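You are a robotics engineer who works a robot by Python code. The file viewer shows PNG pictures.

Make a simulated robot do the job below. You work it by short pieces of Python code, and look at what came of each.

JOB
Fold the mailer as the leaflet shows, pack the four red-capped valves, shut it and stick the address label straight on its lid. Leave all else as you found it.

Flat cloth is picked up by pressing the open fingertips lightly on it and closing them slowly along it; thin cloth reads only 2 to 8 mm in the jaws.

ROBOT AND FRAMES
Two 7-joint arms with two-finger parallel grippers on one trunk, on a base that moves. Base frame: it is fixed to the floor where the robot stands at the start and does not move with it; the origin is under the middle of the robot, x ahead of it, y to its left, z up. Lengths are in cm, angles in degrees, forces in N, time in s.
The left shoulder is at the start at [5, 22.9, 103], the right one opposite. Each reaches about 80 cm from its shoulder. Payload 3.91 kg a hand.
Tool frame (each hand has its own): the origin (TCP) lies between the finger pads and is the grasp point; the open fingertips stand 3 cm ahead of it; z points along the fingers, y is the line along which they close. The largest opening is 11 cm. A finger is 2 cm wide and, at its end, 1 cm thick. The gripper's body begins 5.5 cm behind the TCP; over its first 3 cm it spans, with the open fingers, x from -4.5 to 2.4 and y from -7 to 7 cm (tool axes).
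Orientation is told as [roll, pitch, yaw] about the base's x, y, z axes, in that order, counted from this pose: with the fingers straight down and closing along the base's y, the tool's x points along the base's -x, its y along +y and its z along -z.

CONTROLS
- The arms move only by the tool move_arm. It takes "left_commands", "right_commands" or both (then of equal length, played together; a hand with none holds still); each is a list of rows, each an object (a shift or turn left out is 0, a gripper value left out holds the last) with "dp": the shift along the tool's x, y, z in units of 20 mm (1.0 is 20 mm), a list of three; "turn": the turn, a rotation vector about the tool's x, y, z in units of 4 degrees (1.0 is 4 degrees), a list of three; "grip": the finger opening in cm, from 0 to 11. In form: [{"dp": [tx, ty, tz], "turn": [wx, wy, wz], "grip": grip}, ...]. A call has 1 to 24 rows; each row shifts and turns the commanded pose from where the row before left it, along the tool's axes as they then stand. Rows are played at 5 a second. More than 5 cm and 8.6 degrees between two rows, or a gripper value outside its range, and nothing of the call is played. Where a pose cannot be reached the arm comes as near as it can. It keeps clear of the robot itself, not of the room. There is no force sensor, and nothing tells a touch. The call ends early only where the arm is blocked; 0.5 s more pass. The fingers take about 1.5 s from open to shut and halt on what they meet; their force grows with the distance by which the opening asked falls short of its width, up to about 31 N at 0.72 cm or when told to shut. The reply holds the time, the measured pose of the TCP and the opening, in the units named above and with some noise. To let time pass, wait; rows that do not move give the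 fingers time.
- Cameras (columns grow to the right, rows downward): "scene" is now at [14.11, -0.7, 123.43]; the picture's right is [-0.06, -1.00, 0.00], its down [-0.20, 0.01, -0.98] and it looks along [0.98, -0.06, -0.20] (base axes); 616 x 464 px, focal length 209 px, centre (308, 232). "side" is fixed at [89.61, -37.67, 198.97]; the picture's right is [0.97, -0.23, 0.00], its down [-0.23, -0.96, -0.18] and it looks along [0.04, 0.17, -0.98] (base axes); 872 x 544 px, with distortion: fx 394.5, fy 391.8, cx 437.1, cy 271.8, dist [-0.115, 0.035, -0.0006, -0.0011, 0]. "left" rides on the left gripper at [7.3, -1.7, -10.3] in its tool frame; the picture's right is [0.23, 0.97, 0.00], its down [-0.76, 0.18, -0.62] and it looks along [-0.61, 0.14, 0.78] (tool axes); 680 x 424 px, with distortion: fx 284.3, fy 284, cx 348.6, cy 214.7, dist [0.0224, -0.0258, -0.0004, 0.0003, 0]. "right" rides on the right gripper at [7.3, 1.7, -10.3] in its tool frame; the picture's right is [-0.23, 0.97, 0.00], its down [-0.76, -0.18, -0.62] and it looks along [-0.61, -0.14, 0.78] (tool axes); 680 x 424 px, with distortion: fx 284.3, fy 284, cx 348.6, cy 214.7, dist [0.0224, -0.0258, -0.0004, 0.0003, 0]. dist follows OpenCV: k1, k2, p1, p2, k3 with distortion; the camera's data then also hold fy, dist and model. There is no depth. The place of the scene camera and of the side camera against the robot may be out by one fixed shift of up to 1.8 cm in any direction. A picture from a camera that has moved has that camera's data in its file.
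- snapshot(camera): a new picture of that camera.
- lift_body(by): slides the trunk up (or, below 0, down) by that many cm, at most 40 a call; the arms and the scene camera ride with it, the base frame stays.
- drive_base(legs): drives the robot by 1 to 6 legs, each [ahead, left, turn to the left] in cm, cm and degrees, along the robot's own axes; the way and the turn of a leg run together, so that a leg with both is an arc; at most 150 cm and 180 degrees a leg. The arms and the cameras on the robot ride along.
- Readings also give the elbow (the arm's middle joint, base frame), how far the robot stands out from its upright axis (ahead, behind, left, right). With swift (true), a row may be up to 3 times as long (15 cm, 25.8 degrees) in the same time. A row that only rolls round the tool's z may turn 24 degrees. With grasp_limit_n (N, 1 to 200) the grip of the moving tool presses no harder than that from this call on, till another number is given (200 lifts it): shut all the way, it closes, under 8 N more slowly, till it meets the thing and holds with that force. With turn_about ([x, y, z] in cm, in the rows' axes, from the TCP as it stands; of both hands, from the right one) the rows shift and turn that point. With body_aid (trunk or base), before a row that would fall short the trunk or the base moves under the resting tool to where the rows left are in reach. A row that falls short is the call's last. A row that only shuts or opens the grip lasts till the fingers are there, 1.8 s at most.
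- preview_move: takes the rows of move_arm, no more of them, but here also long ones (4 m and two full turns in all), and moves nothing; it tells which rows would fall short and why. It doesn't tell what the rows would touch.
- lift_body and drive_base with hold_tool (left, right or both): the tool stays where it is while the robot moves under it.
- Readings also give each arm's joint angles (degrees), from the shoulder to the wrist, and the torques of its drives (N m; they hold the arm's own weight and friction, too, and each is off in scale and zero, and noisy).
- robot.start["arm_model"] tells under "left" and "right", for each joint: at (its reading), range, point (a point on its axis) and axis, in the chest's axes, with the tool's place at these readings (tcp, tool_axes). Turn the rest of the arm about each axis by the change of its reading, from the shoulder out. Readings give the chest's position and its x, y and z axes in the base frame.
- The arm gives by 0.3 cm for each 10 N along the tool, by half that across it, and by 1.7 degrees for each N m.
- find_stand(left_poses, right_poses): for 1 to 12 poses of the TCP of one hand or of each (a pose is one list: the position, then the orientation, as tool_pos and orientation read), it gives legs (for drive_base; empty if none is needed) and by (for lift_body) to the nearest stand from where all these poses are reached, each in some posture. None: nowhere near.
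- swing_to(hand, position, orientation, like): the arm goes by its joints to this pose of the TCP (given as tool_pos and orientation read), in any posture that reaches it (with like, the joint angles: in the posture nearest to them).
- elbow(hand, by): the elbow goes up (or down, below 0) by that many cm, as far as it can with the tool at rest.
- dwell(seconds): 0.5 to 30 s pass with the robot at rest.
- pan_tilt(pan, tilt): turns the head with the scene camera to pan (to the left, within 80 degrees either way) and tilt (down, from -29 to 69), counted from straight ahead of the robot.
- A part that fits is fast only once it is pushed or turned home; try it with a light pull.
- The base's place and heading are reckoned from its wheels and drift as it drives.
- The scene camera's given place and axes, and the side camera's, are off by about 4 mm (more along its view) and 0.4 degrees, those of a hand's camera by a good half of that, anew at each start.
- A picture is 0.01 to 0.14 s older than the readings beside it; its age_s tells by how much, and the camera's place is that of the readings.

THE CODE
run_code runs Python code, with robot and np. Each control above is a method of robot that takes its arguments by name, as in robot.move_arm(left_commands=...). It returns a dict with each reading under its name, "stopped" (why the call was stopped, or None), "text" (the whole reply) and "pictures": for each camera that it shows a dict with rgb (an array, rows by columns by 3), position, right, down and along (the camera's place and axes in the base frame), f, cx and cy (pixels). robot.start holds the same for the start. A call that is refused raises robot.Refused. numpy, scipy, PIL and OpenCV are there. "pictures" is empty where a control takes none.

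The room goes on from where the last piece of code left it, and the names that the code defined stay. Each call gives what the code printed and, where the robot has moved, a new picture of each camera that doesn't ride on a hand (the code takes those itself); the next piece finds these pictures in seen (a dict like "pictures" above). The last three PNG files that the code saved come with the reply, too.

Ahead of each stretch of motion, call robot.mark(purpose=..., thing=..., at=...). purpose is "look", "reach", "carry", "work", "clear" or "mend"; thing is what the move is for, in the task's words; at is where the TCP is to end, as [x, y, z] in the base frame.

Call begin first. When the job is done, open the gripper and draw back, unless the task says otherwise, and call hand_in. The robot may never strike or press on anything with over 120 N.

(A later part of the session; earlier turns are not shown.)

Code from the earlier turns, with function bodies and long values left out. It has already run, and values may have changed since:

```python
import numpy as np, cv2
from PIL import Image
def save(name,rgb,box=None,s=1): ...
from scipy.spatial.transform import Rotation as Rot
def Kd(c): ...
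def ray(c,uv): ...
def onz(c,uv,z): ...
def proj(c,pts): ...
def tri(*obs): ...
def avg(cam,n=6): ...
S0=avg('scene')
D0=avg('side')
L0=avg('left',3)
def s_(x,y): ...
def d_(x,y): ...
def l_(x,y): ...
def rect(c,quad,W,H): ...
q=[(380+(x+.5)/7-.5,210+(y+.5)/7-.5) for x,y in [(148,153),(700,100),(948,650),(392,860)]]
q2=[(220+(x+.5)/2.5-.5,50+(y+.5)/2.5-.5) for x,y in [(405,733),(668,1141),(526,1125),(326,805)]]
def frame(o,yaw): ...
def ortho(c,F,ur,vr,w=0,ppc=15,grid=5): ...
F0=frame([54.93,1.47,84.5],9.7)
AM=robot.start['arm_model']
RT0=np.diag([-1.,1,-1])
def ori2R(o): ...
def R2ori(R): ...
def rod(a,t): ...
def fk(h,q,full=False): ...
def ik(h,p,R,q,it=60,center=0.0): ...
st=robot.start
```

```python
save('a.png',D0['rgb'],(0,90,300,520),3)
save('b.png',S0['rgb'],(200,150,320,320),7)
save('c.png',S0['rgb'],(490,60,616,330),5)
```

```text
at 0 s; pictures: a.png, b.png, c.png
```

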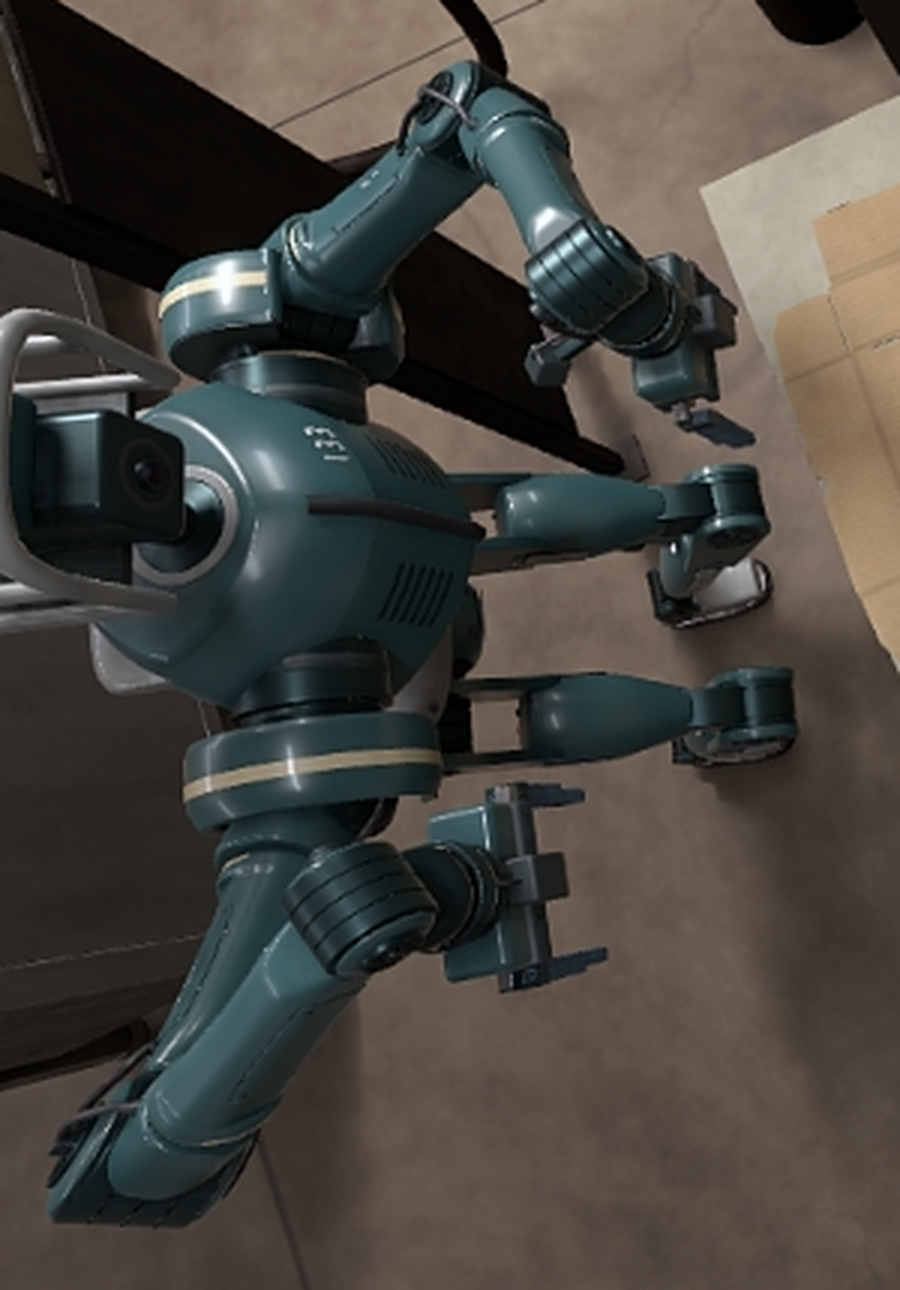

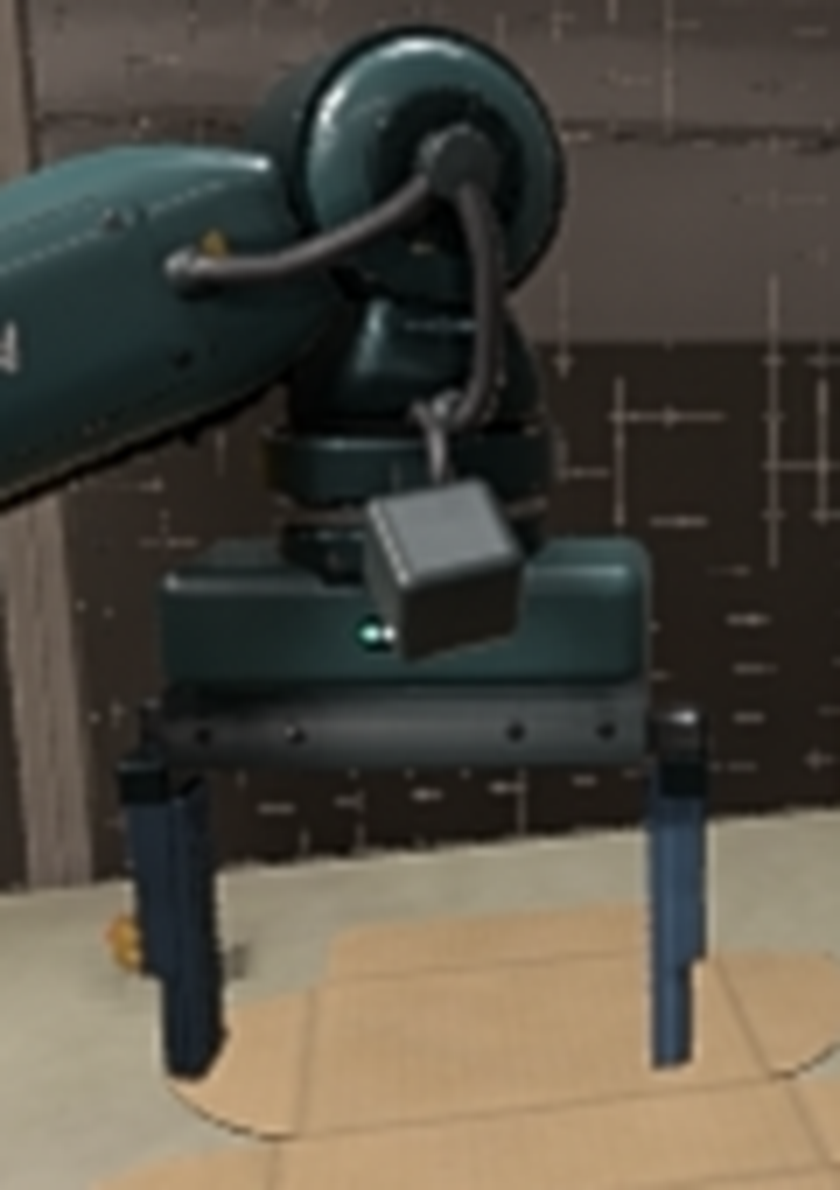

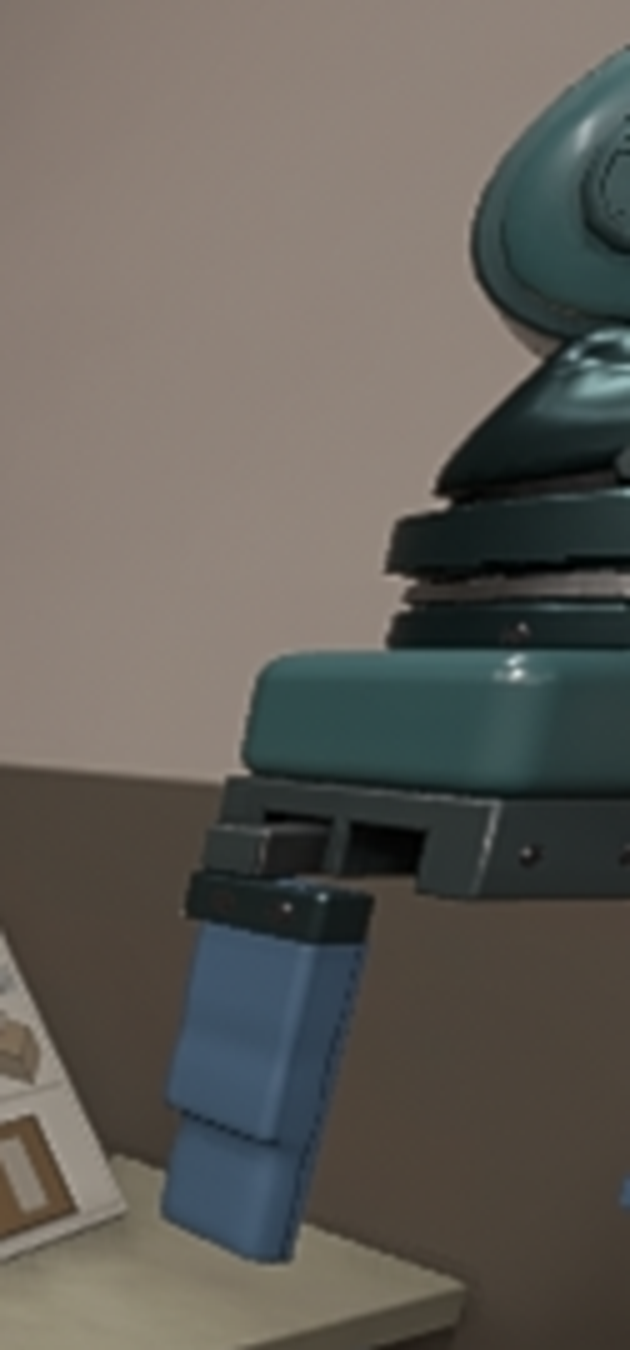

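```python
def toF(F,p): return (np.array(p)-F[0])@F[1]
def frF(F,p): return np.array(p,float)@F[1].T+F[0]
g=lambda im:(255*(im/255.)**0.5).astype(np.uint8)
save('a.png',g(D0['rgb']),(100,0,500,220),3)
save('b.png',g(S0['rgb']),(0,0,308,464),2.5)
F1=frame([54.45,0.55,85.7],9.7)
save('c.png',ortho(L0,F1,(-10,26),(-30,30),0,24,2))
for uv in [(302,118),(283,103),(205,245),(240,60)]:
    print(uv,toF(F0,onz(D0,uv,-1.2)))
```

```text
(302, 118) [  6.41 101.95 -85.7 ]
(283, 103) [ -0.74 116.24 -85.7 ]
(205, 245) [-67.86  51.99 -85.7 ]
(240, 60) [-16.11 156.95 -85.7 ]
at 0 s; pictures: a.png, b.png, c.png
```

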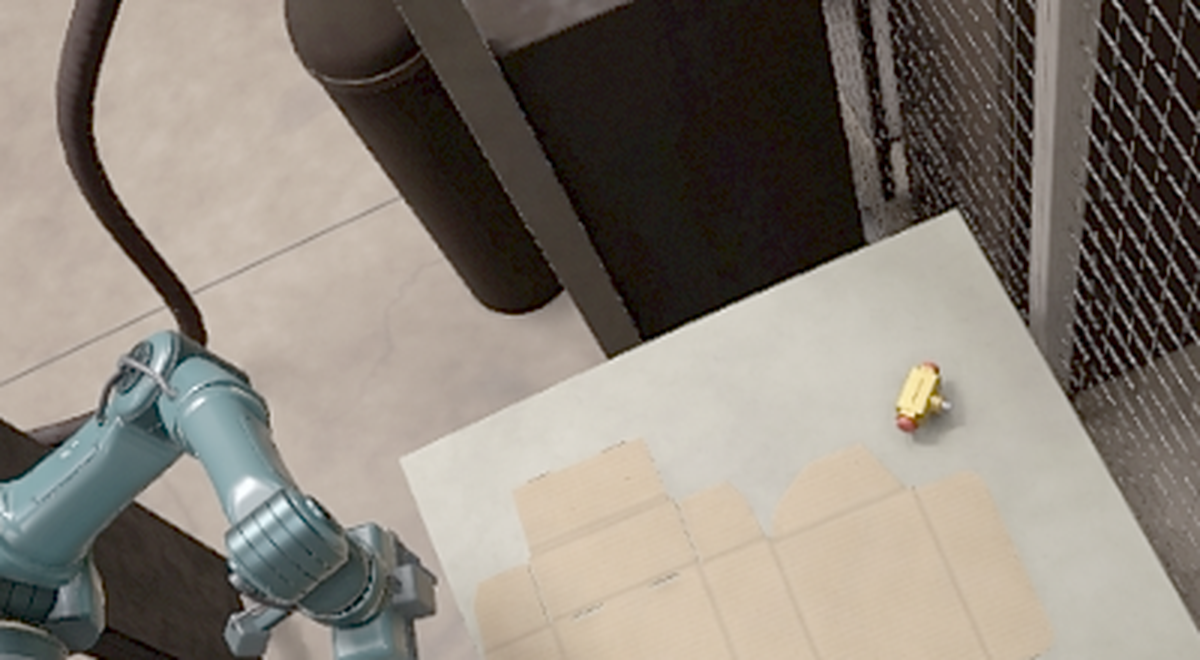

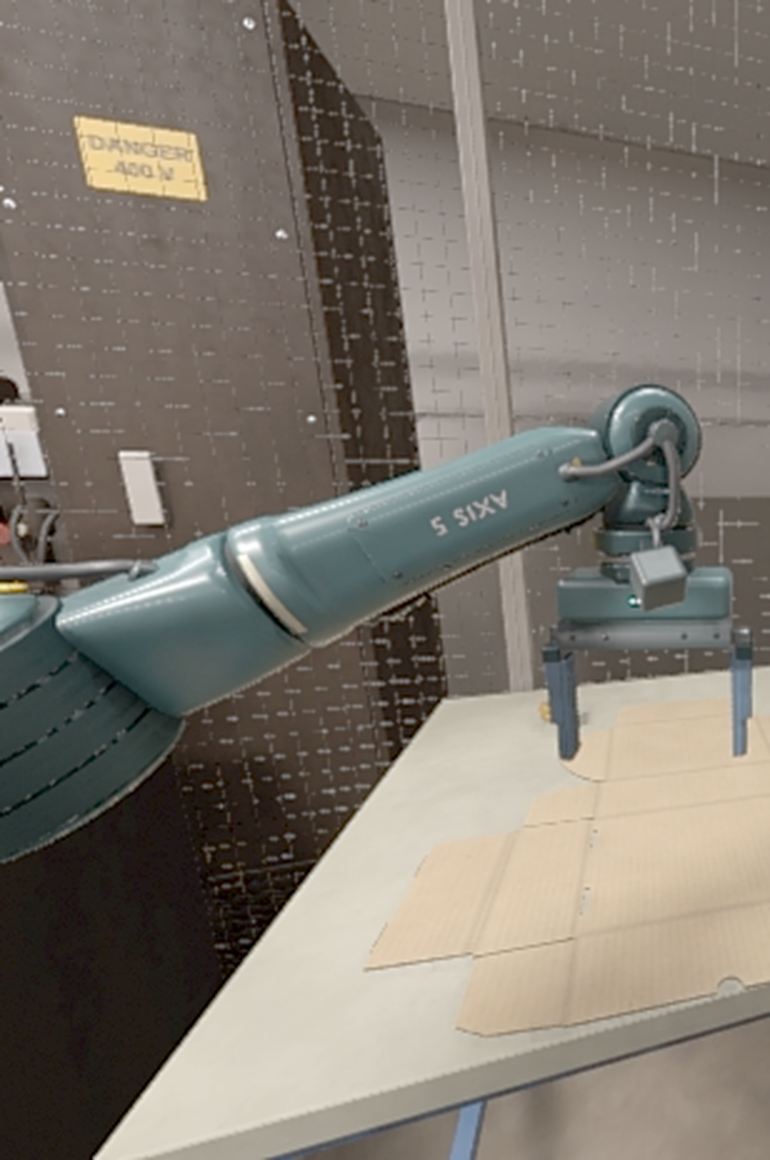

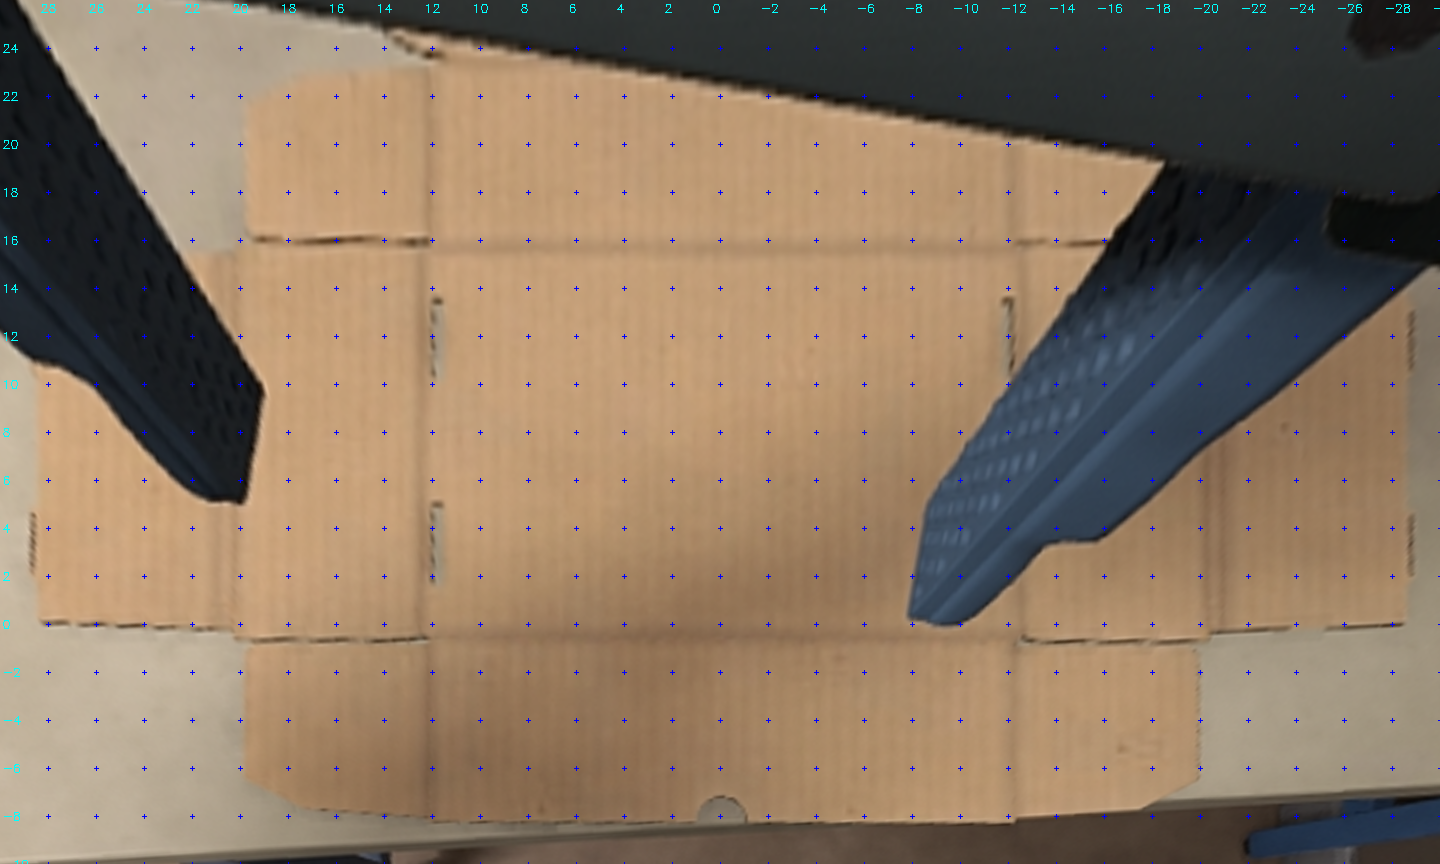

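```python
F=frame([53.98,0.44,85.7],9.7)
last={}
def upd(r):
    for k,v in r.items():
        if k not in('pictures','text'): last[k]=v
    if r.get('stopped'): print('STOPPED',r['stopped'])
    return r
upd(robot.start)
d=np.array([16.5-0.23,-5.96-0.29]); a=np.radians(4.8)
leg=[d[0]*np.cos(a)+d[1]*np.sin(a),-d[0]*np.sin(a)+d[1]*np.cos(a),9.8]
robot.mark(purpose='reach',thing='mailer',at=[62.8,6.1,122.7])
upd(robot.lift_body(by=15))
upd(robot.drive_base(legs=[[float(x) for x in leg]]))
r=upd(robot.pan_tilt(pan=0,tilt=50))
print(r['text'])
L1=avg('left',3);R1=avg('right',3)
save('a.png',L1['rgb'],None,1.5);save('b.png',R1['rgb'],None,1.5)
```

```text
t: 5.6
left_tool_pos: [62.74, 6.21, 122.88]
left_orientation: [0.0, 0.0, 9.9]
left_finger_gap: 11.0
left_joint angles: [111.3, 12.6, -77.1, 69.5, -75.4, 113.0, -117.6]
left_joint torques: [14.38, 0.0, 5.71, -2.08, 0.29, 0.12, 0.03]
left_elbow: [44.46, 26.82, 129.72]
right_tool_pos: [54.79, -35.16, 129.35]
right_orientation: [0.1, -0.1, 9.8]
right_finger_gap: 10.98
right_joint angles: [-3.6, 126.0, 35.7, 98.4, -47.2, 109.4, -151.0]
right_joint torques: [5.84, 7.6, 3.68, -3.84, 0.05, 0.04, 0.04]
right_elbow: [32.09, -51.5, 137.3]
trunk travel left (down, up): [-40.0, 10.3]
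robot x, y, heading: [16.39, -6.42, 9.8]
stands out: [52.5, 29.5, 34.6, 54.6]
chest position: [16.34, -6.31, 117.97]
chest axes: [[0.9852, 0.1712, 0.0], [-0.1712, 0.9852, 0.0], [0.0, 0.0, 1.0]]
head pan, tilt: [0.1, 50.0]
at 6 s; pictures: scene, side, a.png, b.png
```

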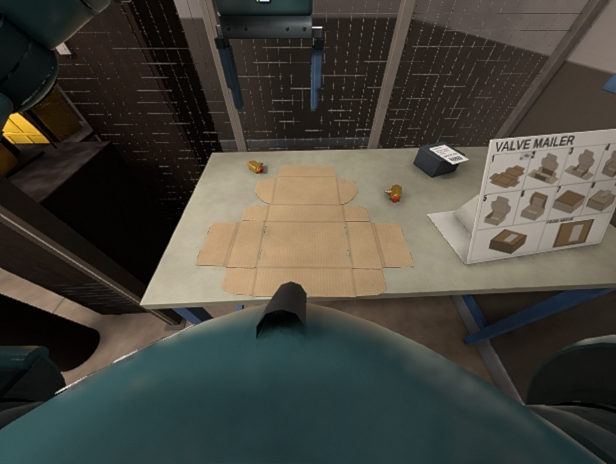

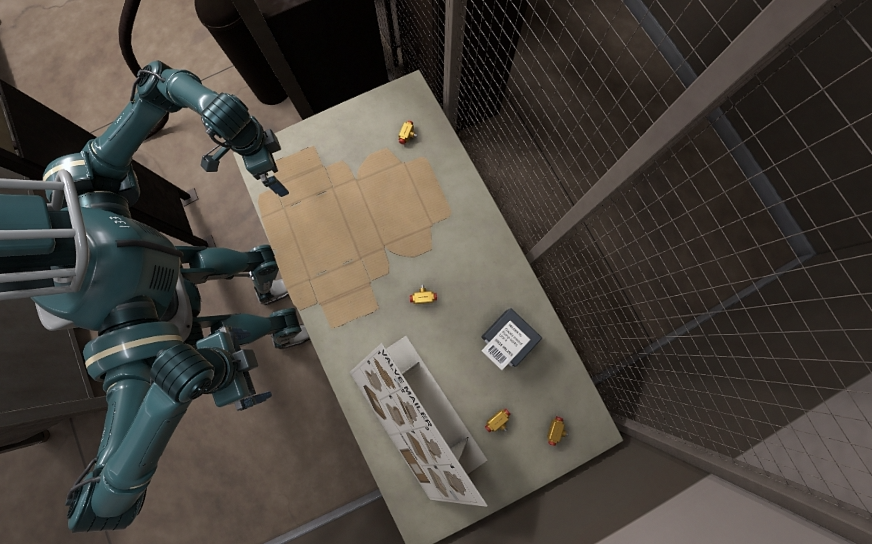

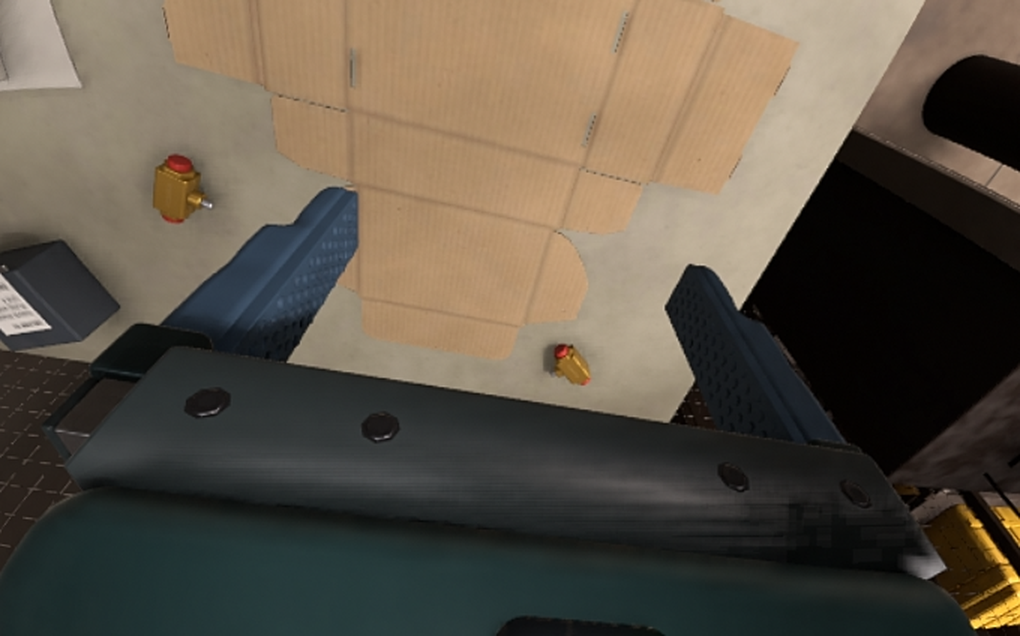

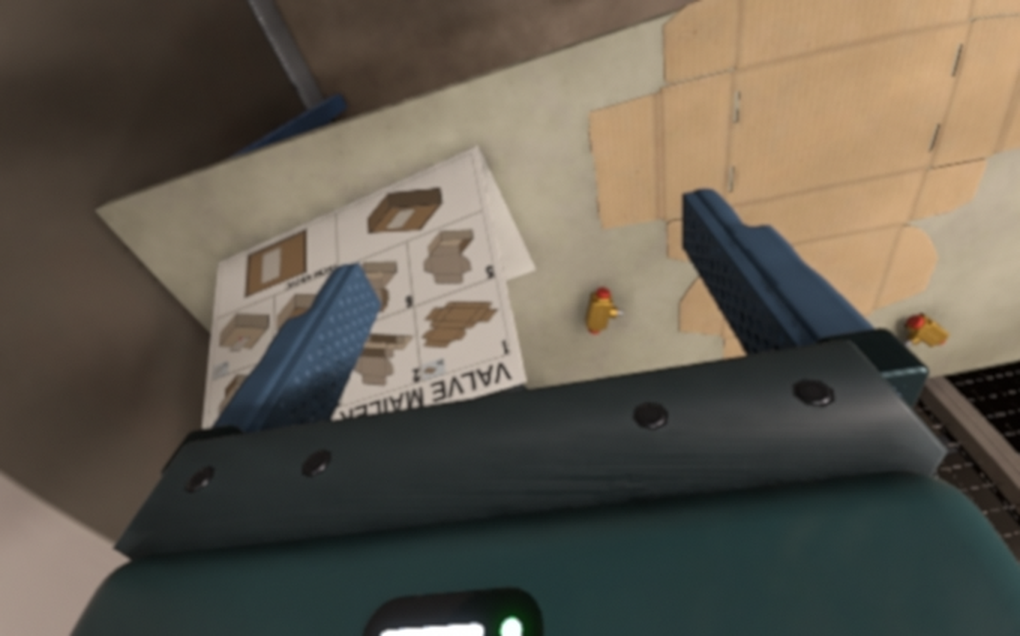

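```python
def T(R=np.eye(3),t=(0,0,0)):
    M=np.eye(4);M[:3,:3]=R;M[:3,3]=t;return M
def Rx(a): return rod([1,0,0],np.radians(a))
def Ry(a): return rod([0,1,0],np.radians(a))
def Rz(a): return rod([0,0,1],np.radians(a))
DIM=dict(D=16.2,W=12.45,Wf=12.2,Hf=7.72,Hb=7.85,Hs=7.85,St=0.65,Hi=7.5,Ll=16.0,Wl=11.35,Tk=7.0)
ANG0=dict(f=0,b=0,l=0,t=0,efL=0,efR=0,ebL=0,ebR=0,sL=0,sR=0,aL=0,aR=0,iL=0,iR=0,wL=0,wR=0)
def panels(A):
    A={**ANG0,**A};d=DIM;D,W,Wf=d['D'],d['W'],d['Wf'];out={}
    def add(n,M,pp): out[n]=(M,np.array([[x,y,0] for x,y in pp])@M[:3,:3].T+M[:3,3])
    I=T();add('base',I,[(0,-W),(D,-W),(D,W),(0,W)])
    Mf=T(Ry(A['f']));add('front',Mf,[(0,-Wf),(0,Wf),(-d['Hf'],Wf),(-d['Hf'],-Wf)])
    Mb=T(t=(D,0,0))@T(Ry(-A['b']));add('back',Mb,[(0,-Wf),(0,Wf),(d['Hb'],Wf),(d['Hb'],-Wf)])
    Ml=Mb@T(t=(d['Hb'],0,0))@T(Ry(-A['l']));Wl=d['Wl'];add('lid',Ml,[(0,-Wl),(0,Wl),(d['Ll'],Wl),(d['Ll'],-Wl)])
    Mt=Ml@T(t=(d['Ll'],0,0))@T(Ry(-A['t']));k=d['Tk'];add('tuck',Mt,[(0,-11.2),(0,11.2),(k-1.5,10.8),(k-.4,10.2),(k,9.2),(k,-9.2),(k-.4,-10.2),(k-1.5,-10.8)])
    for s,n in((1,'L'),(-1,'R')):
        e=[(0.2,0),(0.2,7.7),(5.9,7.7),(7.15,5.3),(7.55,0)]
        add('ef'+n,Mf@T(t=(0,s*Wf,0))@T(Rx(s*A['ef'+n])),[(-x,s*y) for x,y in e])
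        add('eb'+n,Mb@T(t=(0,s*Wf,0))@T(Rx(s*A['eb'+n])),[(x,s*y) for x,y in e])
        Ms=T(t=(0,s*W,0))@T(Rx(s*A['s'+n]));add('s'+n,Ms,[(0.05,0),(D-.05,0),(D-.05,s*d['Hs']),(0.05,s*d['Hs'])])
        Ma=Ms@T(t=(0,s*d['Hs'],0))@T(Rx(s*A['a'+n]));add('a'+n,Ma,[(0.3,0),(D-.3,0),(D-.3,s*d['St']),(0.3,s*d['St'])])
        Mi=Ma@T(t=(0,s*d['St'],0))@T(Rx(s*A['i'+n]));h=d['Hi']
        add('i'+n,Mi,[(x,s*y) for x,y in[(0.3,0),(D-.3,0),(D-.55,h),(13.6,h),(13.5,h+.3),(11.1,h+.3),(11,h),(5.2,h),(5.1,h+.3),(2.7,h+.3),(2.6,h),(0.55,h)]])
        add('w'+n,Ml@T(t=(0,s*Wl,0))@T(Rx(s*A['w'+n])),[(x,s*y) for x,y in[(0.3,0),(1.2,2.4),(3,4.6),(5.2,6.1),(7.3,6.95),(12.9,6.95),(15.2,0)]])
    return out
def polyl(im,c,P,col,s,off,closed=True):
    P=np.array(P);Q=np.r_[P,P[:1]] if closed else P
    pts=np.concatenate([np.linspace(Q[i],Q[i+1],10) for i in range(len(Q)-1)])
    q=(pts-np.array(c['position']));z=q@np.array(c['along'])
    ok=(z>1)&(np.linalg.norm(q,axis=1)<2.1*z)
    uv=((proj(c,pts)-off+.5)*s-.5)
    for i in range(len(uv)-1):
        if ok[i] and ok[i+1]: cv2.line(im,tuple(int(x) for x in np.round(uv[i]*8)),tuple(int(x) for x in np.round(uv[i+1]*8)),col,1,cv2.LINE_AA,3)
def view(name,c,A=None,box=None,s=2,FF=None,extra=None,rot=False,gam=1):
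    rgb=c['rgb'] if gam==1 else (255*(c['rgb']/255.)**gam).astype(np.uint8)
    if box is None: box=(0,0,rgb.shape[1],rgb.shape[0])
    im=Image.fromarray(rgb).crop(box);im=np.array(im.resize((int(im.width*s),int(im.height*s)),Image.BICUBIC))
    if A is not None:
        for n,(M,P) in panels(A).items(): polyl(im,c,frF(FF or F,P),(0,255,255),s,np.array(box[:2]))
    for P in extra or []: polyl(im,c,P,(255,0,255),s,np.array(box[:2]))
    if rot: im=im[::-1,::-1]
    if name: Image.fromarray(im).save(name)
    return im
def orthoM(c,FF,A,ur,vr,ppc=20,w=0):
    im=ortho(c,FF,ur,vr,w,ppc,5)
    for n,(M,P) in panels(A).items():
        pts=np.stack([(vr[1]-P[:,1])*ppc,(ur[1]-P[:,0])*ppc],1)
        cv2.polylines(im,[np.round(pts*8).astype(np.int32)],True,(0,255,255),1,cv2.LINE_AA,3)
    return im
save('a.png',orthoM(L1,F,{},(-10,50),(-30,30),22))
save('b.png',orthoM(R1,F,{},(-10,50),(-30,30),22))
```

```text
at 6 s; pictures: a.png, b.png
```

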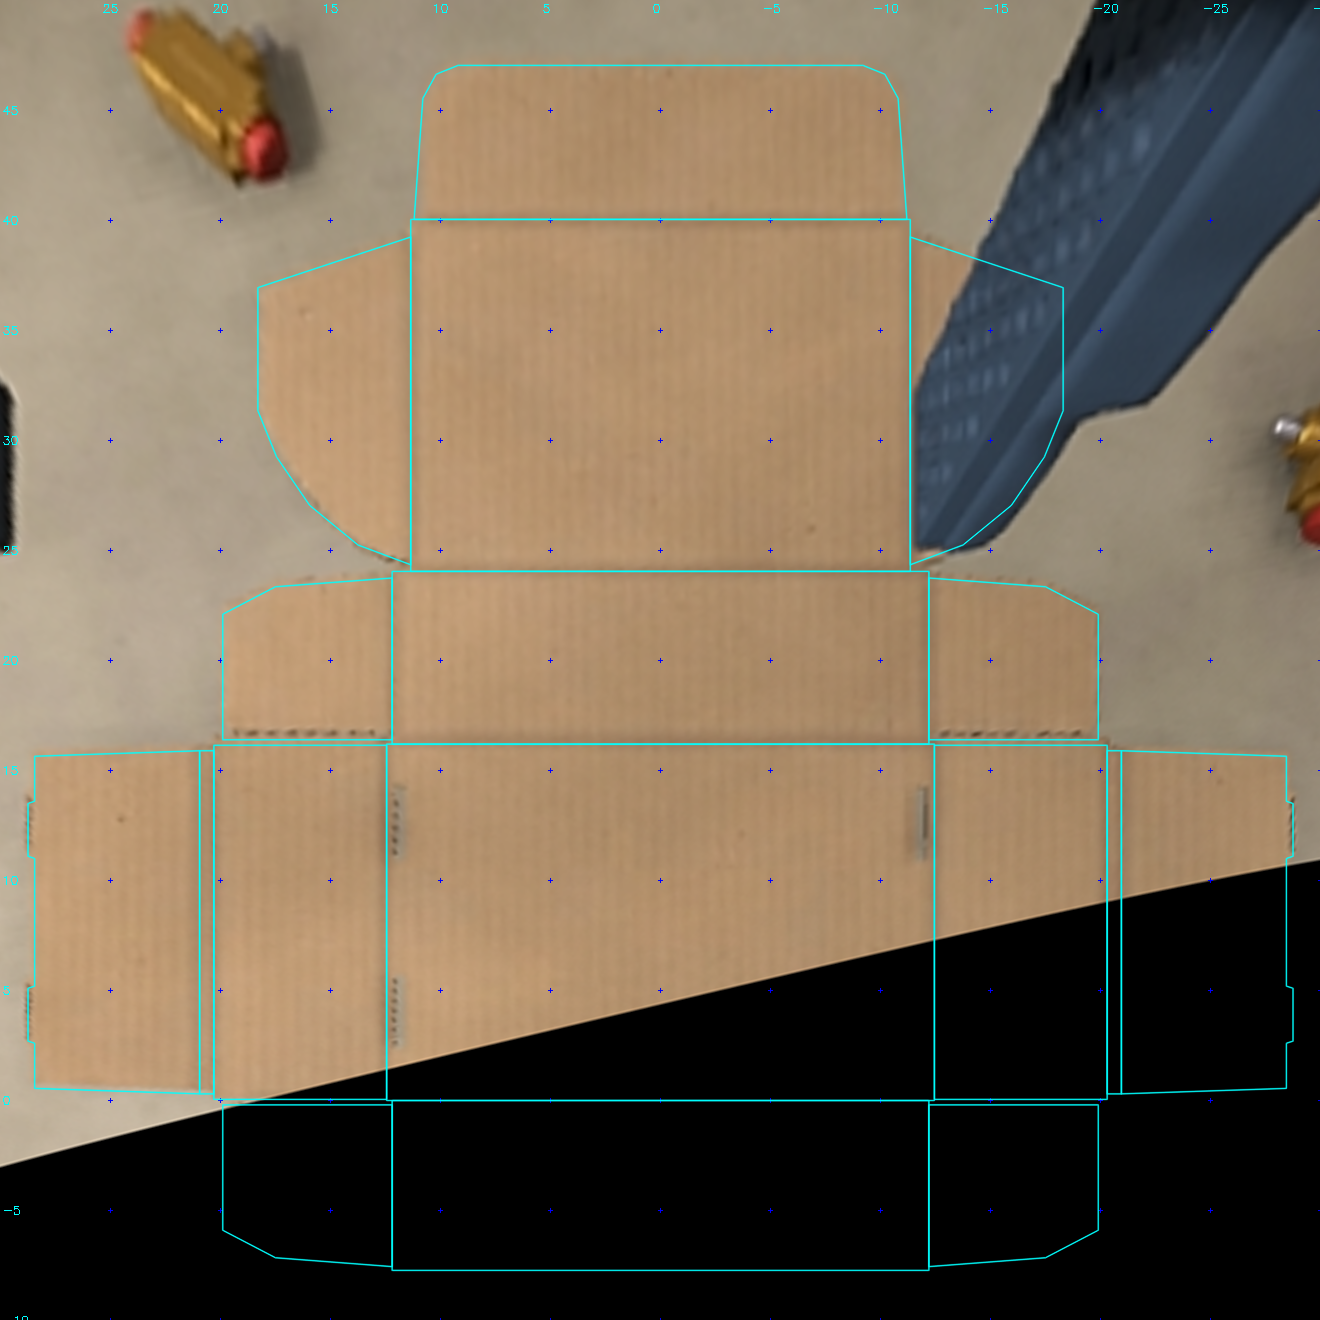

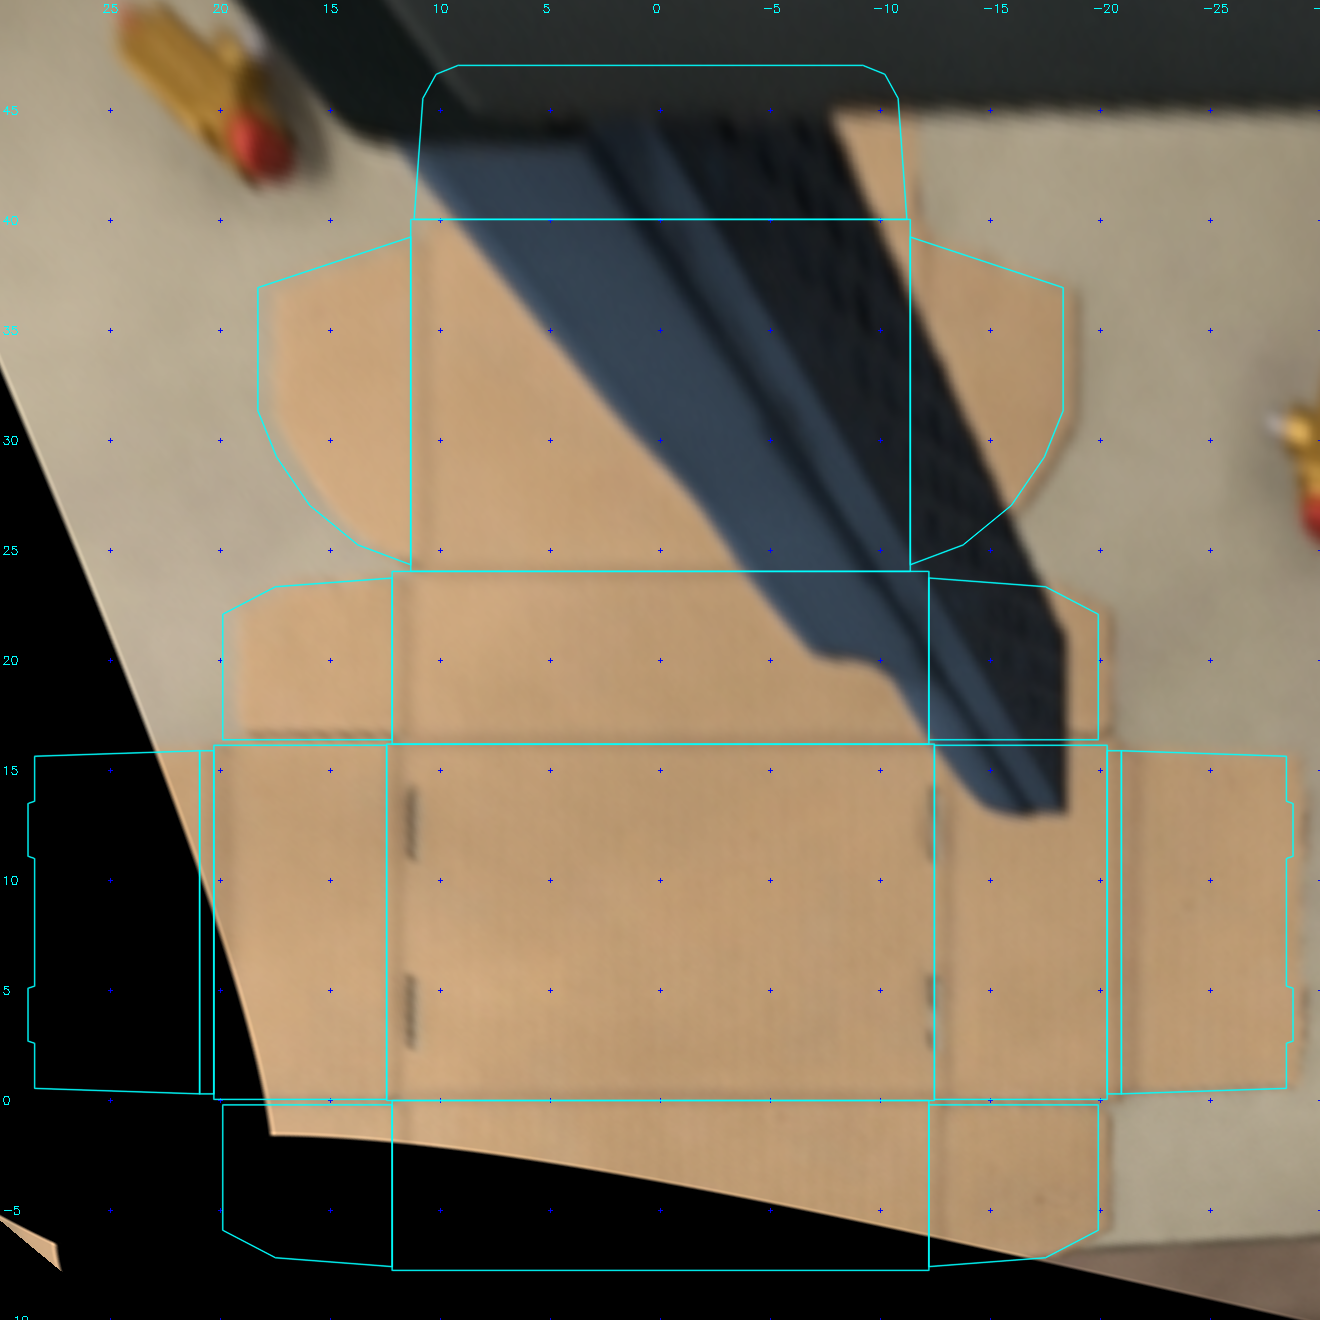

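```python
from scipy.spatial.transform import Slerp
def nrm(v): v=np.array(v,float);return v/np.linalg.norm(v)
def axes(z,x):
    z=nrm(z);x=np.array(x,float);x=nrm(x-z*(x@z));return np.stack([x,np.cross(z,x),z],1)
def pose(pt,Rb,off=(0,0,3),g=None,FF=None):
    FF=FF or F;R=FF[1]@Rb;return (frF(FF,pt)-R@np.array(off,float),R,g)
def meas(h): return np.array(last[h+'_tool_pos'],float),ori2R(last[h+'_orientation']),last[h+'_finger_gap']
CMD={h:(meas(h)[0],meas(h)[1],11.0) for h in('left','right')}
def rang(A,B): return np.degrees(np.linalg.norm(Rot.from_matrix(A.T@B).as_rotvec()))
def lerp(a,b,t):
    return (a[0]+(b[0]-a[0])*t,a[1]@Rot.from_rotvec(Rot.from_matrix(a[1].T@b[1]).as_rotvec()*t).as_matrix(),a[2]+(b[2]-a[2])*t)
def path(h,wps,v=3.5,w=8.0,smooth=0,start=None,n=None,ease=True):
    W=[start or CMD[h]]
    for p in wps: W.append((p[0],p[1],W[-1][2] if p[2] is None else p[2]))
    for _ in range(smooth):
        N=[W[0]]
        for i in range(len(W)-1):
            if i>0:N.append(lerp(W[i],W[i+1],.25))
            if i<len(W)-2:N.append(lerp(W[i],W[i+1],.75))
        W=N+[W[-1]]
    c=np.r_[0,np.cumsum([max(np.linalg.norm(a[0]-b[0])/v,rang(a[1],b[1])/w,abs(a[2]-b[2])/1.4,1e-6) for a,b in zip(W,W[1:])])]
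    e=1.5 if (ease and c[-1]>2) else 0
    n=max(n or 0,int(np.ceil(c[-1]+e)),1)
    sp=np.ones(n)
    if e: sp[0]=.55;sp[-1]=.35;sp[-2]=min(sp[-2],.7)
    while sp.sum()<c[-1]: sp=np.insert(sp,1,1.)
    s=np.cumsum(sp)/sp.sum()*c[-1];out=[]
    for x in s:
        i=min(np.searchsorted(c,x-1e-9)-1,len(W)-2);i=max(i,0);out.append(lerp(W[i],W[i+1],min(1,(x-c[i])/(c[i+1]-c[i]))))
    return out
def torows(a,ps):
    rows=[]
    for b in ps:
        r=dict(dp=[float(x) for x in a[1].T@(b[0]-a[0])/2],turn=[float(x) for x in np.degrees(Rot.from_matrix(a[1].T@b[1]).as_rotvec())/4])
        if abs(b[2]-a[2])>1e-6: r['grip']=float(np.clip(b[2],0,11))
        rows.append(r);a=b
    return rows
def rep(hs=('left','right')):
    for h in hs:
        p,R,g=meas(h);c=CMD[h]
        print(h,'tip',toF(F,p+R[:,2]*3),'err',(p-c[0])@F[1],'rot',np.degrees(Rot.from_matrix(R@c[1].T).as_rotvec())@F[1],'gap',g,'/%.2f'%c[2],'q',np.round(last[h+'_joint angles']),'tq',np.array(last[h+'_joint torques']))
def play(L=None,R=None,preview=False,quiet=False,**kw):
    n=max(len(L or []),len(R or []));P={}
    for h,ps in(('left',L),('right',R)):
        if ps: P[h]=list(ps)+[ps[-1]]*(n-len(ps))
    k=int(np.ceil(n/24));m=int(np.ceil(n/k));cur=dict(CMD)
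    for i in range(0,n,m):
        args={h+'_commands':torows(cur[h],ps[i:i+m]) for h,ps in P.items()}
        if preview: print(robot.preview_move(**args)['text']);return
        r=upd(robot.move_arm(**args,**kw))
        for h,ps in P.items(): CMD[h]=cur[h]=ps[i:i+m][-1]
        if r.get('stopped'): print(r['text']);break
    if not quiet: print('t',last['t'],'rows',n,'chest z',last['chest position'][2]);rep()
    return r
def boxpts(lo,hi,d=.5):
    a=[np.linspace(l,h,max(2,int((h-l)/d)+1)) for l,h in zip(lo,hi)];G=np.stack(np.meshgrid(*a),-1).reshape(-1,3)
    return G[(np.isclose(G,lo)|np.isclose(G,hi)).any(1)]
def gparts(h,g):
    y=-1.7 if h=='left' else 1.7;P={}
    for s,n in((1,'+'),(-1,'-')):
        P['tip'+n]=boxpts([-1,g/2,0],[1,g/2+1,3])*[1,s,1];P['fing'+n]=boxpts([-1,g/2,-5.5],[1,g/2+1.5,0])*[1,s,1]
    P['body']=np.r_[boxpts([-2.4,-max(5.7,g/2+1.5),-7.5],[2.4,max(5.7,g/2+1.5),-5.5]),boxpts([-2.8,-5.7,-11],[2.8,5.7,-7.5]),boxpts([-4.5,-2.2,-10.5],[-2.4,2.2,-5.5])]
    a=np.linspace(0,2*np.pi,30);P['wrist']=np.array([[4*np.cos(t),4*np.sin(t),z] for t in a for z in np.arange(-23,-10.5,1)])
    P['cam']=boxpts([6,y-2,-13.5],[10,y+2,-9.3])
    return P
from matplotlib.path import Path as MPath
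```

```text
Traceback (most recent call last):
  File "code11", line 67, in <module>
    from matplotlib.path import Path as MPath
ModuleNotFoundError: No module named 'matplotlib'
at 6 s; pictures: none, as the robot has not moved
```

```python
def polydist(Q,M,P):
    q=(Q-M[:3,3])@M[:3,:3];p=((P-M[:3,3])@M[:3,:3])[:,:2];x=q[:,:2]
    a=p;b=np.roll(p,-1,0);ab=b-a
    t=np.clip(((x[:,None]-a)*ab).sum(2)/(ab*ab).sum(1),0,1);d=np.linalg.norm(x[:,None]-a-t[...,None]*ab,axis=2).min(1)
    cr=((a[:,1]>x[:,1:2])!=(b[:,1]>x[:,1:2]))&(x[:,:1]<ab[:,0]*(x[:,1:2]-a[:,1])/(ab[:,1]+1e-12)+a[:,0])
    d[cr.sum(1)%2==1]=0
    return np.hypot(d,q[:,2])
def clear(h,ps,A,lim=1.0,skip=()):
    out={};PN=panels(A)
    for n,G in gparts(h,ps[2]).items():
        Q=toF(F,G@ps[1].T+ps[0])
        if Q[:,2].min()<lim: out[n+':table']=round(float(Q[:,2].min()),2)
        for k,(M,P) in PN.items():
            if k in skip or np.abs(P[:,2]).max()<.01: continue
            d=polydist(Q,M,P).min()
            if d<lim: out[n+':'+k]=round(float(d),2)
    return out
from scipy.spatial import cKDTree
def gcloud(h,ps): return np.concatenate(list(gparts(h,ps[2]).values()))@ps[1].T+ps[0]
def hh(a,b): return round(float(cKDTree(gcloud('left',a)).query(gcloud('right',b))[0].min()),1)
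def chest(): return np.array(last['chest position']),np.array(last['chest axes']).T
def simq(h,ps,q=None,show=4,center=8):
    c,Rc=chest();q=np.array(last[h+'_joint angles'] if q is None else q);worst=0
    for i,p in enumerate(ps):
        q,e=ik(h,Rc.T@(p[0]-c),Rc.T@p[1],q,30,center);worst=max(worst,e)
        if show and (i%show==show-1 or i==len(ps)-1): print(' ',i,np.round(q),'e %.1f'%e,'elb',toF(F,Rc@fk(h,q,True)[2][3]+c))
    return q
DOWN=axes([0,0,-1],[-1,0,0])      # camera towards the robot
DOWN2=axes([0,0,-1],[1,0,0])      # camera on the far side
RH=Rz(20)@Ry(-38)@DOWN
print(RH)
holdR=lambda w:pose([8.5,0,w],RH,(1,0,3),11)
print(clear('right',holdR(0),dict(b=125),3))
pr=path('right',[holdR(12),holdR(2)],smooth=1);qr=simq('right',pr)
def earfork(b,e,gam,r,h,g,side=-1):
    M=panels(dict(b=b,ebL=e))['ebL'][0];c,s=np.cos(np.radians(gam)),np.sin(np.radians(gam))
    Rb=M[:3,:3]@axes([-s,-c,0],[c,-s,0])
    return pose(M[:3,:3]@[h,r,-0.1]+M[:3,3],Rb,(0,side*g/2,3),g)
RE=Rx(-4)@DOWN2
edgeL=lambda v,w,g:pose([19.8,v,w],RE,(0,-g/2,3),g)
print(RE)
pl=path('left',[pose([12,12,22],Rz(95)@DOWN,g=9),edgeL(21,3,5)],smooth=1);ql=simq('left',pl)
ks=[(0,45,0),(20,35,10),(45,20,22),(70,5,30),(90,0,33),(120,0,33)]
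for b,e,gm in ks:
    p=earfork(b,e,gm,3.5,4,.6);print(b,clear('left',p,dict(b=b,ebL=e),2),hh(p,holdR(0)));ql=simq('left',[p,p],ql)
```

```text
[[-0.74 -0.34  0.58]
 [-0.27  0.94  0.21]
 [-0.62  0.   -0.79]]
{'tip+:table': 0.0, 'fing+:table': 2.36, 'tip-:table': 0.0, 'tip-:back': 2.57, 'fing-:table': 2.36, 'fing-:back': 2.49, 'fing-:lid': 2.54, 'body:lid': 0.6, 'wrist:lid': 1.66, 'wrist:tuck': 1.79}
  3 [ -16.  126.   46.  115.  -53.   88. -139.] e 0.0 elb [-26.6  -47.56  50.39]
  7 [ -34.  135.   55.  125.  -71.   65. -121.] e 0.0 elb [-19.35 -43.88  50.87]
  11 [ -64.  145.   77.  124. -109.   70. -101.] e 5.3 elb [ -9.1  -39.31  43.48]
  15 [ -64.  145.   50.  126. -133.   37.  -88.] e 8.8 elb [ -8.95 -39.65  42.63]
  17 [ -64.  145.   45.  126. -139.   33.  -84.] e 10.6 elb [ -8.96 -39.75  42.48]
[[ 1.    0.    0.  ]
 [ 0.   -1.   -0.07]
 [ 0.    0.07 -1.  ]]
  3 [ 123.   18. -102.   75.  -60.   96.  -96.] e 0.0 elb [-7.74 30.18 48.2 ]
  7 [ 119.   22. -104.   80.  -63.   92.  -65.] e 0.0 elb [-7.48 32.67 46.3 ]
  11 [ 113.   26. -104.   82.  -69.   89.  -35.] e 0.0 elb [-6.81 34.72 43.05]
  15 [ 105.   29. -103.   81.  -75.   86.   -7.] e 0.0 elb [-6.15 36.16 38.88]
  19 [  94.   30. -100.   73.  -82.   82.   18.] e 0.0 elb [-5.54 36.45 33.79]
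  23 [ 86.  29. -96.  65. -87.  79.  35.] e 0.0 elb [-5.32 35.86 29.86]
0 {'tip+:ebL': 0.5, 'fing+:ebL': 0.5, 'tip-:table': 1.7, 'tip-:ebL': 0.1, 'fing-:ebL': 0.1} 13.6
  1 [ 69.  34. -77.  56. -60.  70.   8.] e 0.0 elb [-8.21 38.52 23.23]
20 {'tip+:ebL': 0.5, 'fing+:ebL': 0.5, 'tip-:ebL': 0.1, 'fing-:ebL': 0.1} 13.1
  1 [ 64.  38. -71.  59. -54.  68. -12.] e 0.0 elb [-10.1   40.22  21.5 ]
45 {'tip+:ebL': 0.5, 'fing+:ebL': 0.5, 'tip-:ebL': 0.1, 'fing-:ebL': 0.1} 12.6
  1 [ 61.  36. -67.  53. -49.  76. -44.] e 0.0 elb [-10.14  39.53  20.37]
70 {'tip+:ebL': 0.5, 'fing+:ebL': 0.5, 'tip-:ebL': 0.1, 'fing-:ebL': 0.1} 12.4
  1 [ 62.  36. -67.  51. -50.  80. -72.] e 0.0 elb [-9.86 39.27 20.57]
90 {'tip+:ebL': 0.5, 'fing+:ebL': 0.5, 'tip-:ebL': 0.1, 'fing-:ebL': 0.1} 11.6
  1 [ 59.  43. -66.  67. -54.  69. -85.] e 0.0 elb [-12.54  42.47  20.49]
120 {'tip+:table': 1.99, 'tip+:ebL': 0.5, 'fing+:ebL': 0.5, 'tip-:ebL': 0.1, 'fing-:ebL': 0.1} 10.0
  1 [  43.   53.  -56.   88.  -58.   47. -106.] e 0.0 elb [-19.01  46.44  18.4 ]
at 6 s; pictures: none, as the robot has not moved
```

```python
def postures(h,ps,n=40,seed=0):
    c,Rc=chest();rs=np.random.RandomState(seed);rg=AM[h]['rg'];out=[]
    for i in range(n):
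        q,e=ik(h,Rc.T@(ps[0]-c),Rc.T@ps[1],rs.uniform(rg[:,0],rg[:,1])*.8,60)
        if e<.05: out.append((round(float(np.min(np.minimum(q-rg[:,0],rg[:,1]-q)))),np.round(q),toF(F,Rc@fk(h,q,True)[2][3]+c)))
    out.sort(key=lambda x:-x[0]);return out
holdR=lambda w:pose([7.5,0,w],RH,(1,0,3),11)
for o in postures('right',holdR(0))[:12]: print(o)
play(pl,path('right',[holdR(12),holdR(2)],smooth=1),preview=True)
play(None,path('right',[holdR(12),holdR(2)],smooth=1),preview=True)
```

```text
(31, array([ 63.,  25., -89., 113.,  27., -76.,  73.]), array([ -7.34, -34.28,  19.06]))
(31, array([ 47.,  23., -73., 113.,  20., -82.,  59.]), array([-11.13, -33.24,  12.83]))
(31, array([ 41.,  20., -67., 113.,  17., -84.,  53.]), array([-12.93, -32.27,  10.53]))
(30, array([ 39.,  19., -64., 113.,  16., -85.,  51.]), array([-13.7 , -31.77,   9.64]))
(30, array([ 39.,  19., -64., 113.,  16., -85.,  50.]), array([-13.81, -31.68,   9.51]))
(27, array([ 27.,  12., -51., 113.,   7., -88.,  36.]), array([-18.23, -28.02,   5.47]))
(27, array([ 24.,  10., -48., 113.,   5., -88.,  33.]), array([-19.28, -26.98,   4.75]))
(26, array([ 20.,   6., -44., 113.,   2., -89.,  27.]), array([-21.07, -25.03,   3.72]))
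(11, array([  61.,   25.,  -88.,  113., -153.,   77., -109.]), array([ -7.65, -34.26,  18.46]))
(6, array([  51.,   23.,  -76.,  113., -158.,   81., -118.]), array([-10.24, -33.63,  14.11]))
(4, array([  4., -19., -24., 113., -16., -85.,  -3.]), array([-29.61, -12.24,   3.42]))
(4, array([  4., -19., -24., 113., -16., -85.,  -3.]), array([-29.5 , -12.47,   3.35]))
right hand would fall short: row 13, 14, 15, 16, 17, 18 (row 13: joint 1, 2 at its end (1 is at the shoulder); short by 2.9 cm and 2.0 degrees; another posture of the arm reaches the last pose; with body_aid the robot looks for a place from which the rows are in reach)
right hand would fall short: row 13, 14, 15, 16, 17, 18 (row 13: joint 1, 2 at its end (1 is at the shoulder); short by 3.0 cm and 2.0 degrees; another posture of the arm reaches the last pose; with body_aid the robot looks for a place from which the rows are in reach)
at 6 s; pictures: scene, side
```

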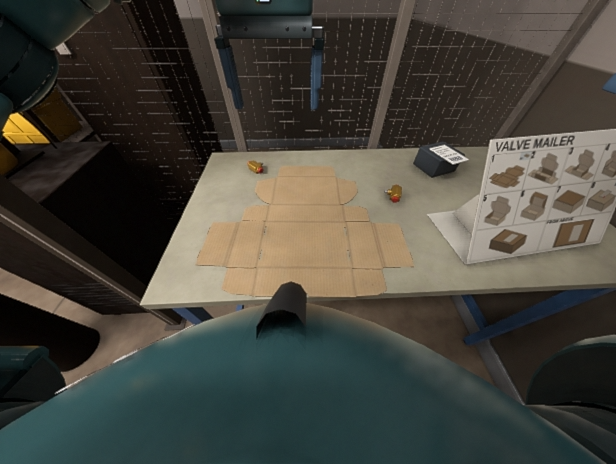

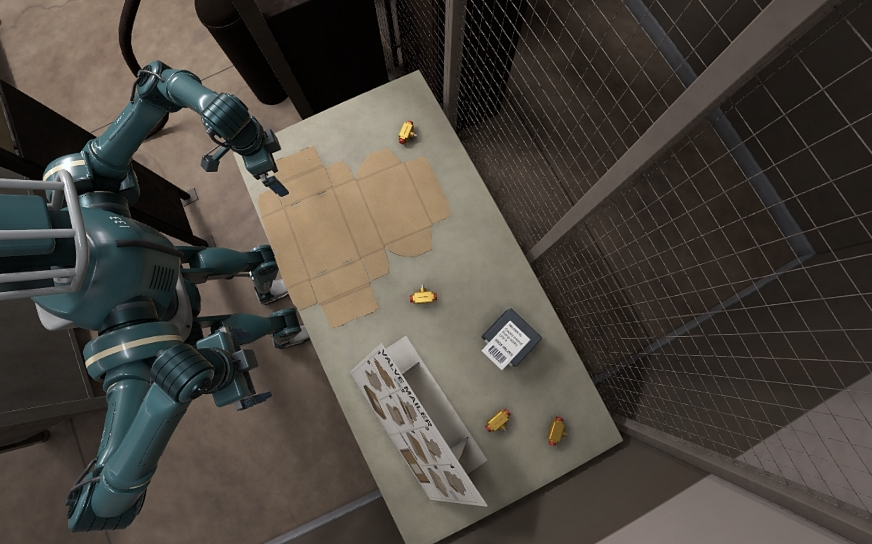

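```python
def solve(h,ps,q): 
    c,Rc=chest();return ik(h,Rc.T@(ps[0]-c),Rc.T@ps[1],q,80)
def swingsim(h,q1,n=9):
    c,Rc=chest();q0=np.array(last[h+'_joint angles'])
    for t in np.linspace(0,1,n):
        p,R,ps,_=fk(h,q0+(q1-q0)*t,True);print('  tcp',toF(F,Rc@p+c),'wr',toF(F,Rc@ps[5]+c),'elb',toF(F,Rc@ps[3]+c))
tg=holdR(6)
for q in([85,28,-112,113,-140,65,-85],[70,25,-90,113,30,-76,75]):
    q1,e=solve('right',tg,q);print(np.round(q1),e);swingsim('right',q1)
```

```text
[  92.   22. -109.  117. -136.   68.  -91.] 7.813584773816502e-05
  tcp [ -5.27 -35.32  43.48] wr [ -5.23 -35.29  62.48] elb [-30.28 -47.58  51.3 ]
  tcp [ -4.52 -43.2   37.2 ] wr [ -5.96 -44.54  56.1 ] elb [-33.06 -51.49  45.1 ]
  tcp [ -2.81 -46.34  28.69] wr [ -4.94 -48.93  47.39] elb [-33.1  -53.72  38.03]
  tcp [  0.51 -44.04  20.27] wr [ -1.91 -47.55  38.79] elb [-30.31 -54.12  31.42]
  tcp [  4.66 -37.04  14.02] wr [  1.82 -40.91  32.4 ] elb [-25.22 -52.66  26.5 ]
  tcp [  8.12 -27.07  10.72] wr [  4.18 -30.78  28.94] elb [-18.83 -49.52  24.14]
  tcp [  9.58 -16.3    9.75] wr [  3.64 -19.68  27.48] elb [-12.37 -44.97  24.65]
  tcp [ 8.73 -6.82  9.62] wr [  0.19 -10.22  26.25] elb [ -7.04 -39.36  27.78]
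  tcp [ 6.5  -0.36  8.98] wr [-4.49 -4.37 23.95] elb [ -3.74 -33.09  32.79]
[ 72.  25. -88. 117.  37. -80.  74.] 0.0007278162600669102
  tcp [ -5.27 -35.32  43.48] wr [ -5.23 -35.29  62.48] elb [-30.28 -47.58  51.3 ]
  tcp [ -1.33 -34.36  40.3 ] wr [ -5.54 -43.89  56.18] elb [-32.55 -51.38  45.33]
  tcp [  3.65 -33.26  39.77] wr [ -4.63 -48.35  47.8 ] elb [-32.74 -53.62  38.53]
  tcp [  9.34 -32.84  39.25] wr [ -2.25 -47.89  39.16] elb [-30.73 -54.16  31.83]
  tcp [ 15.27 -30.99  36.12] wr [  0.87 -42.69  32.05] elb [-26.76 -52.97  26.16]
  tcp [ 19.82 -24.87  30.04] wr [  3.27 -33.85  27.52] elb [-21.44 -50.15  22.23]
  tcp [ 20.19 -14.62  22.5 ] wr [  3.49 -23.19  25.45] elb [-15.56 -45.91  20.49]
  tcp [14.94 -4.63 15.03] wr [  0.77 -12.74  24.75] elb [-10.01 -40.55  20.99]
  tcp [ 6.5  -0.36  8.98] wr [-4.48 -4.37 23.95] elb [ -5.58 -34.41  23.45]
at 6 s; pictures: none, as the robot has not moved
```

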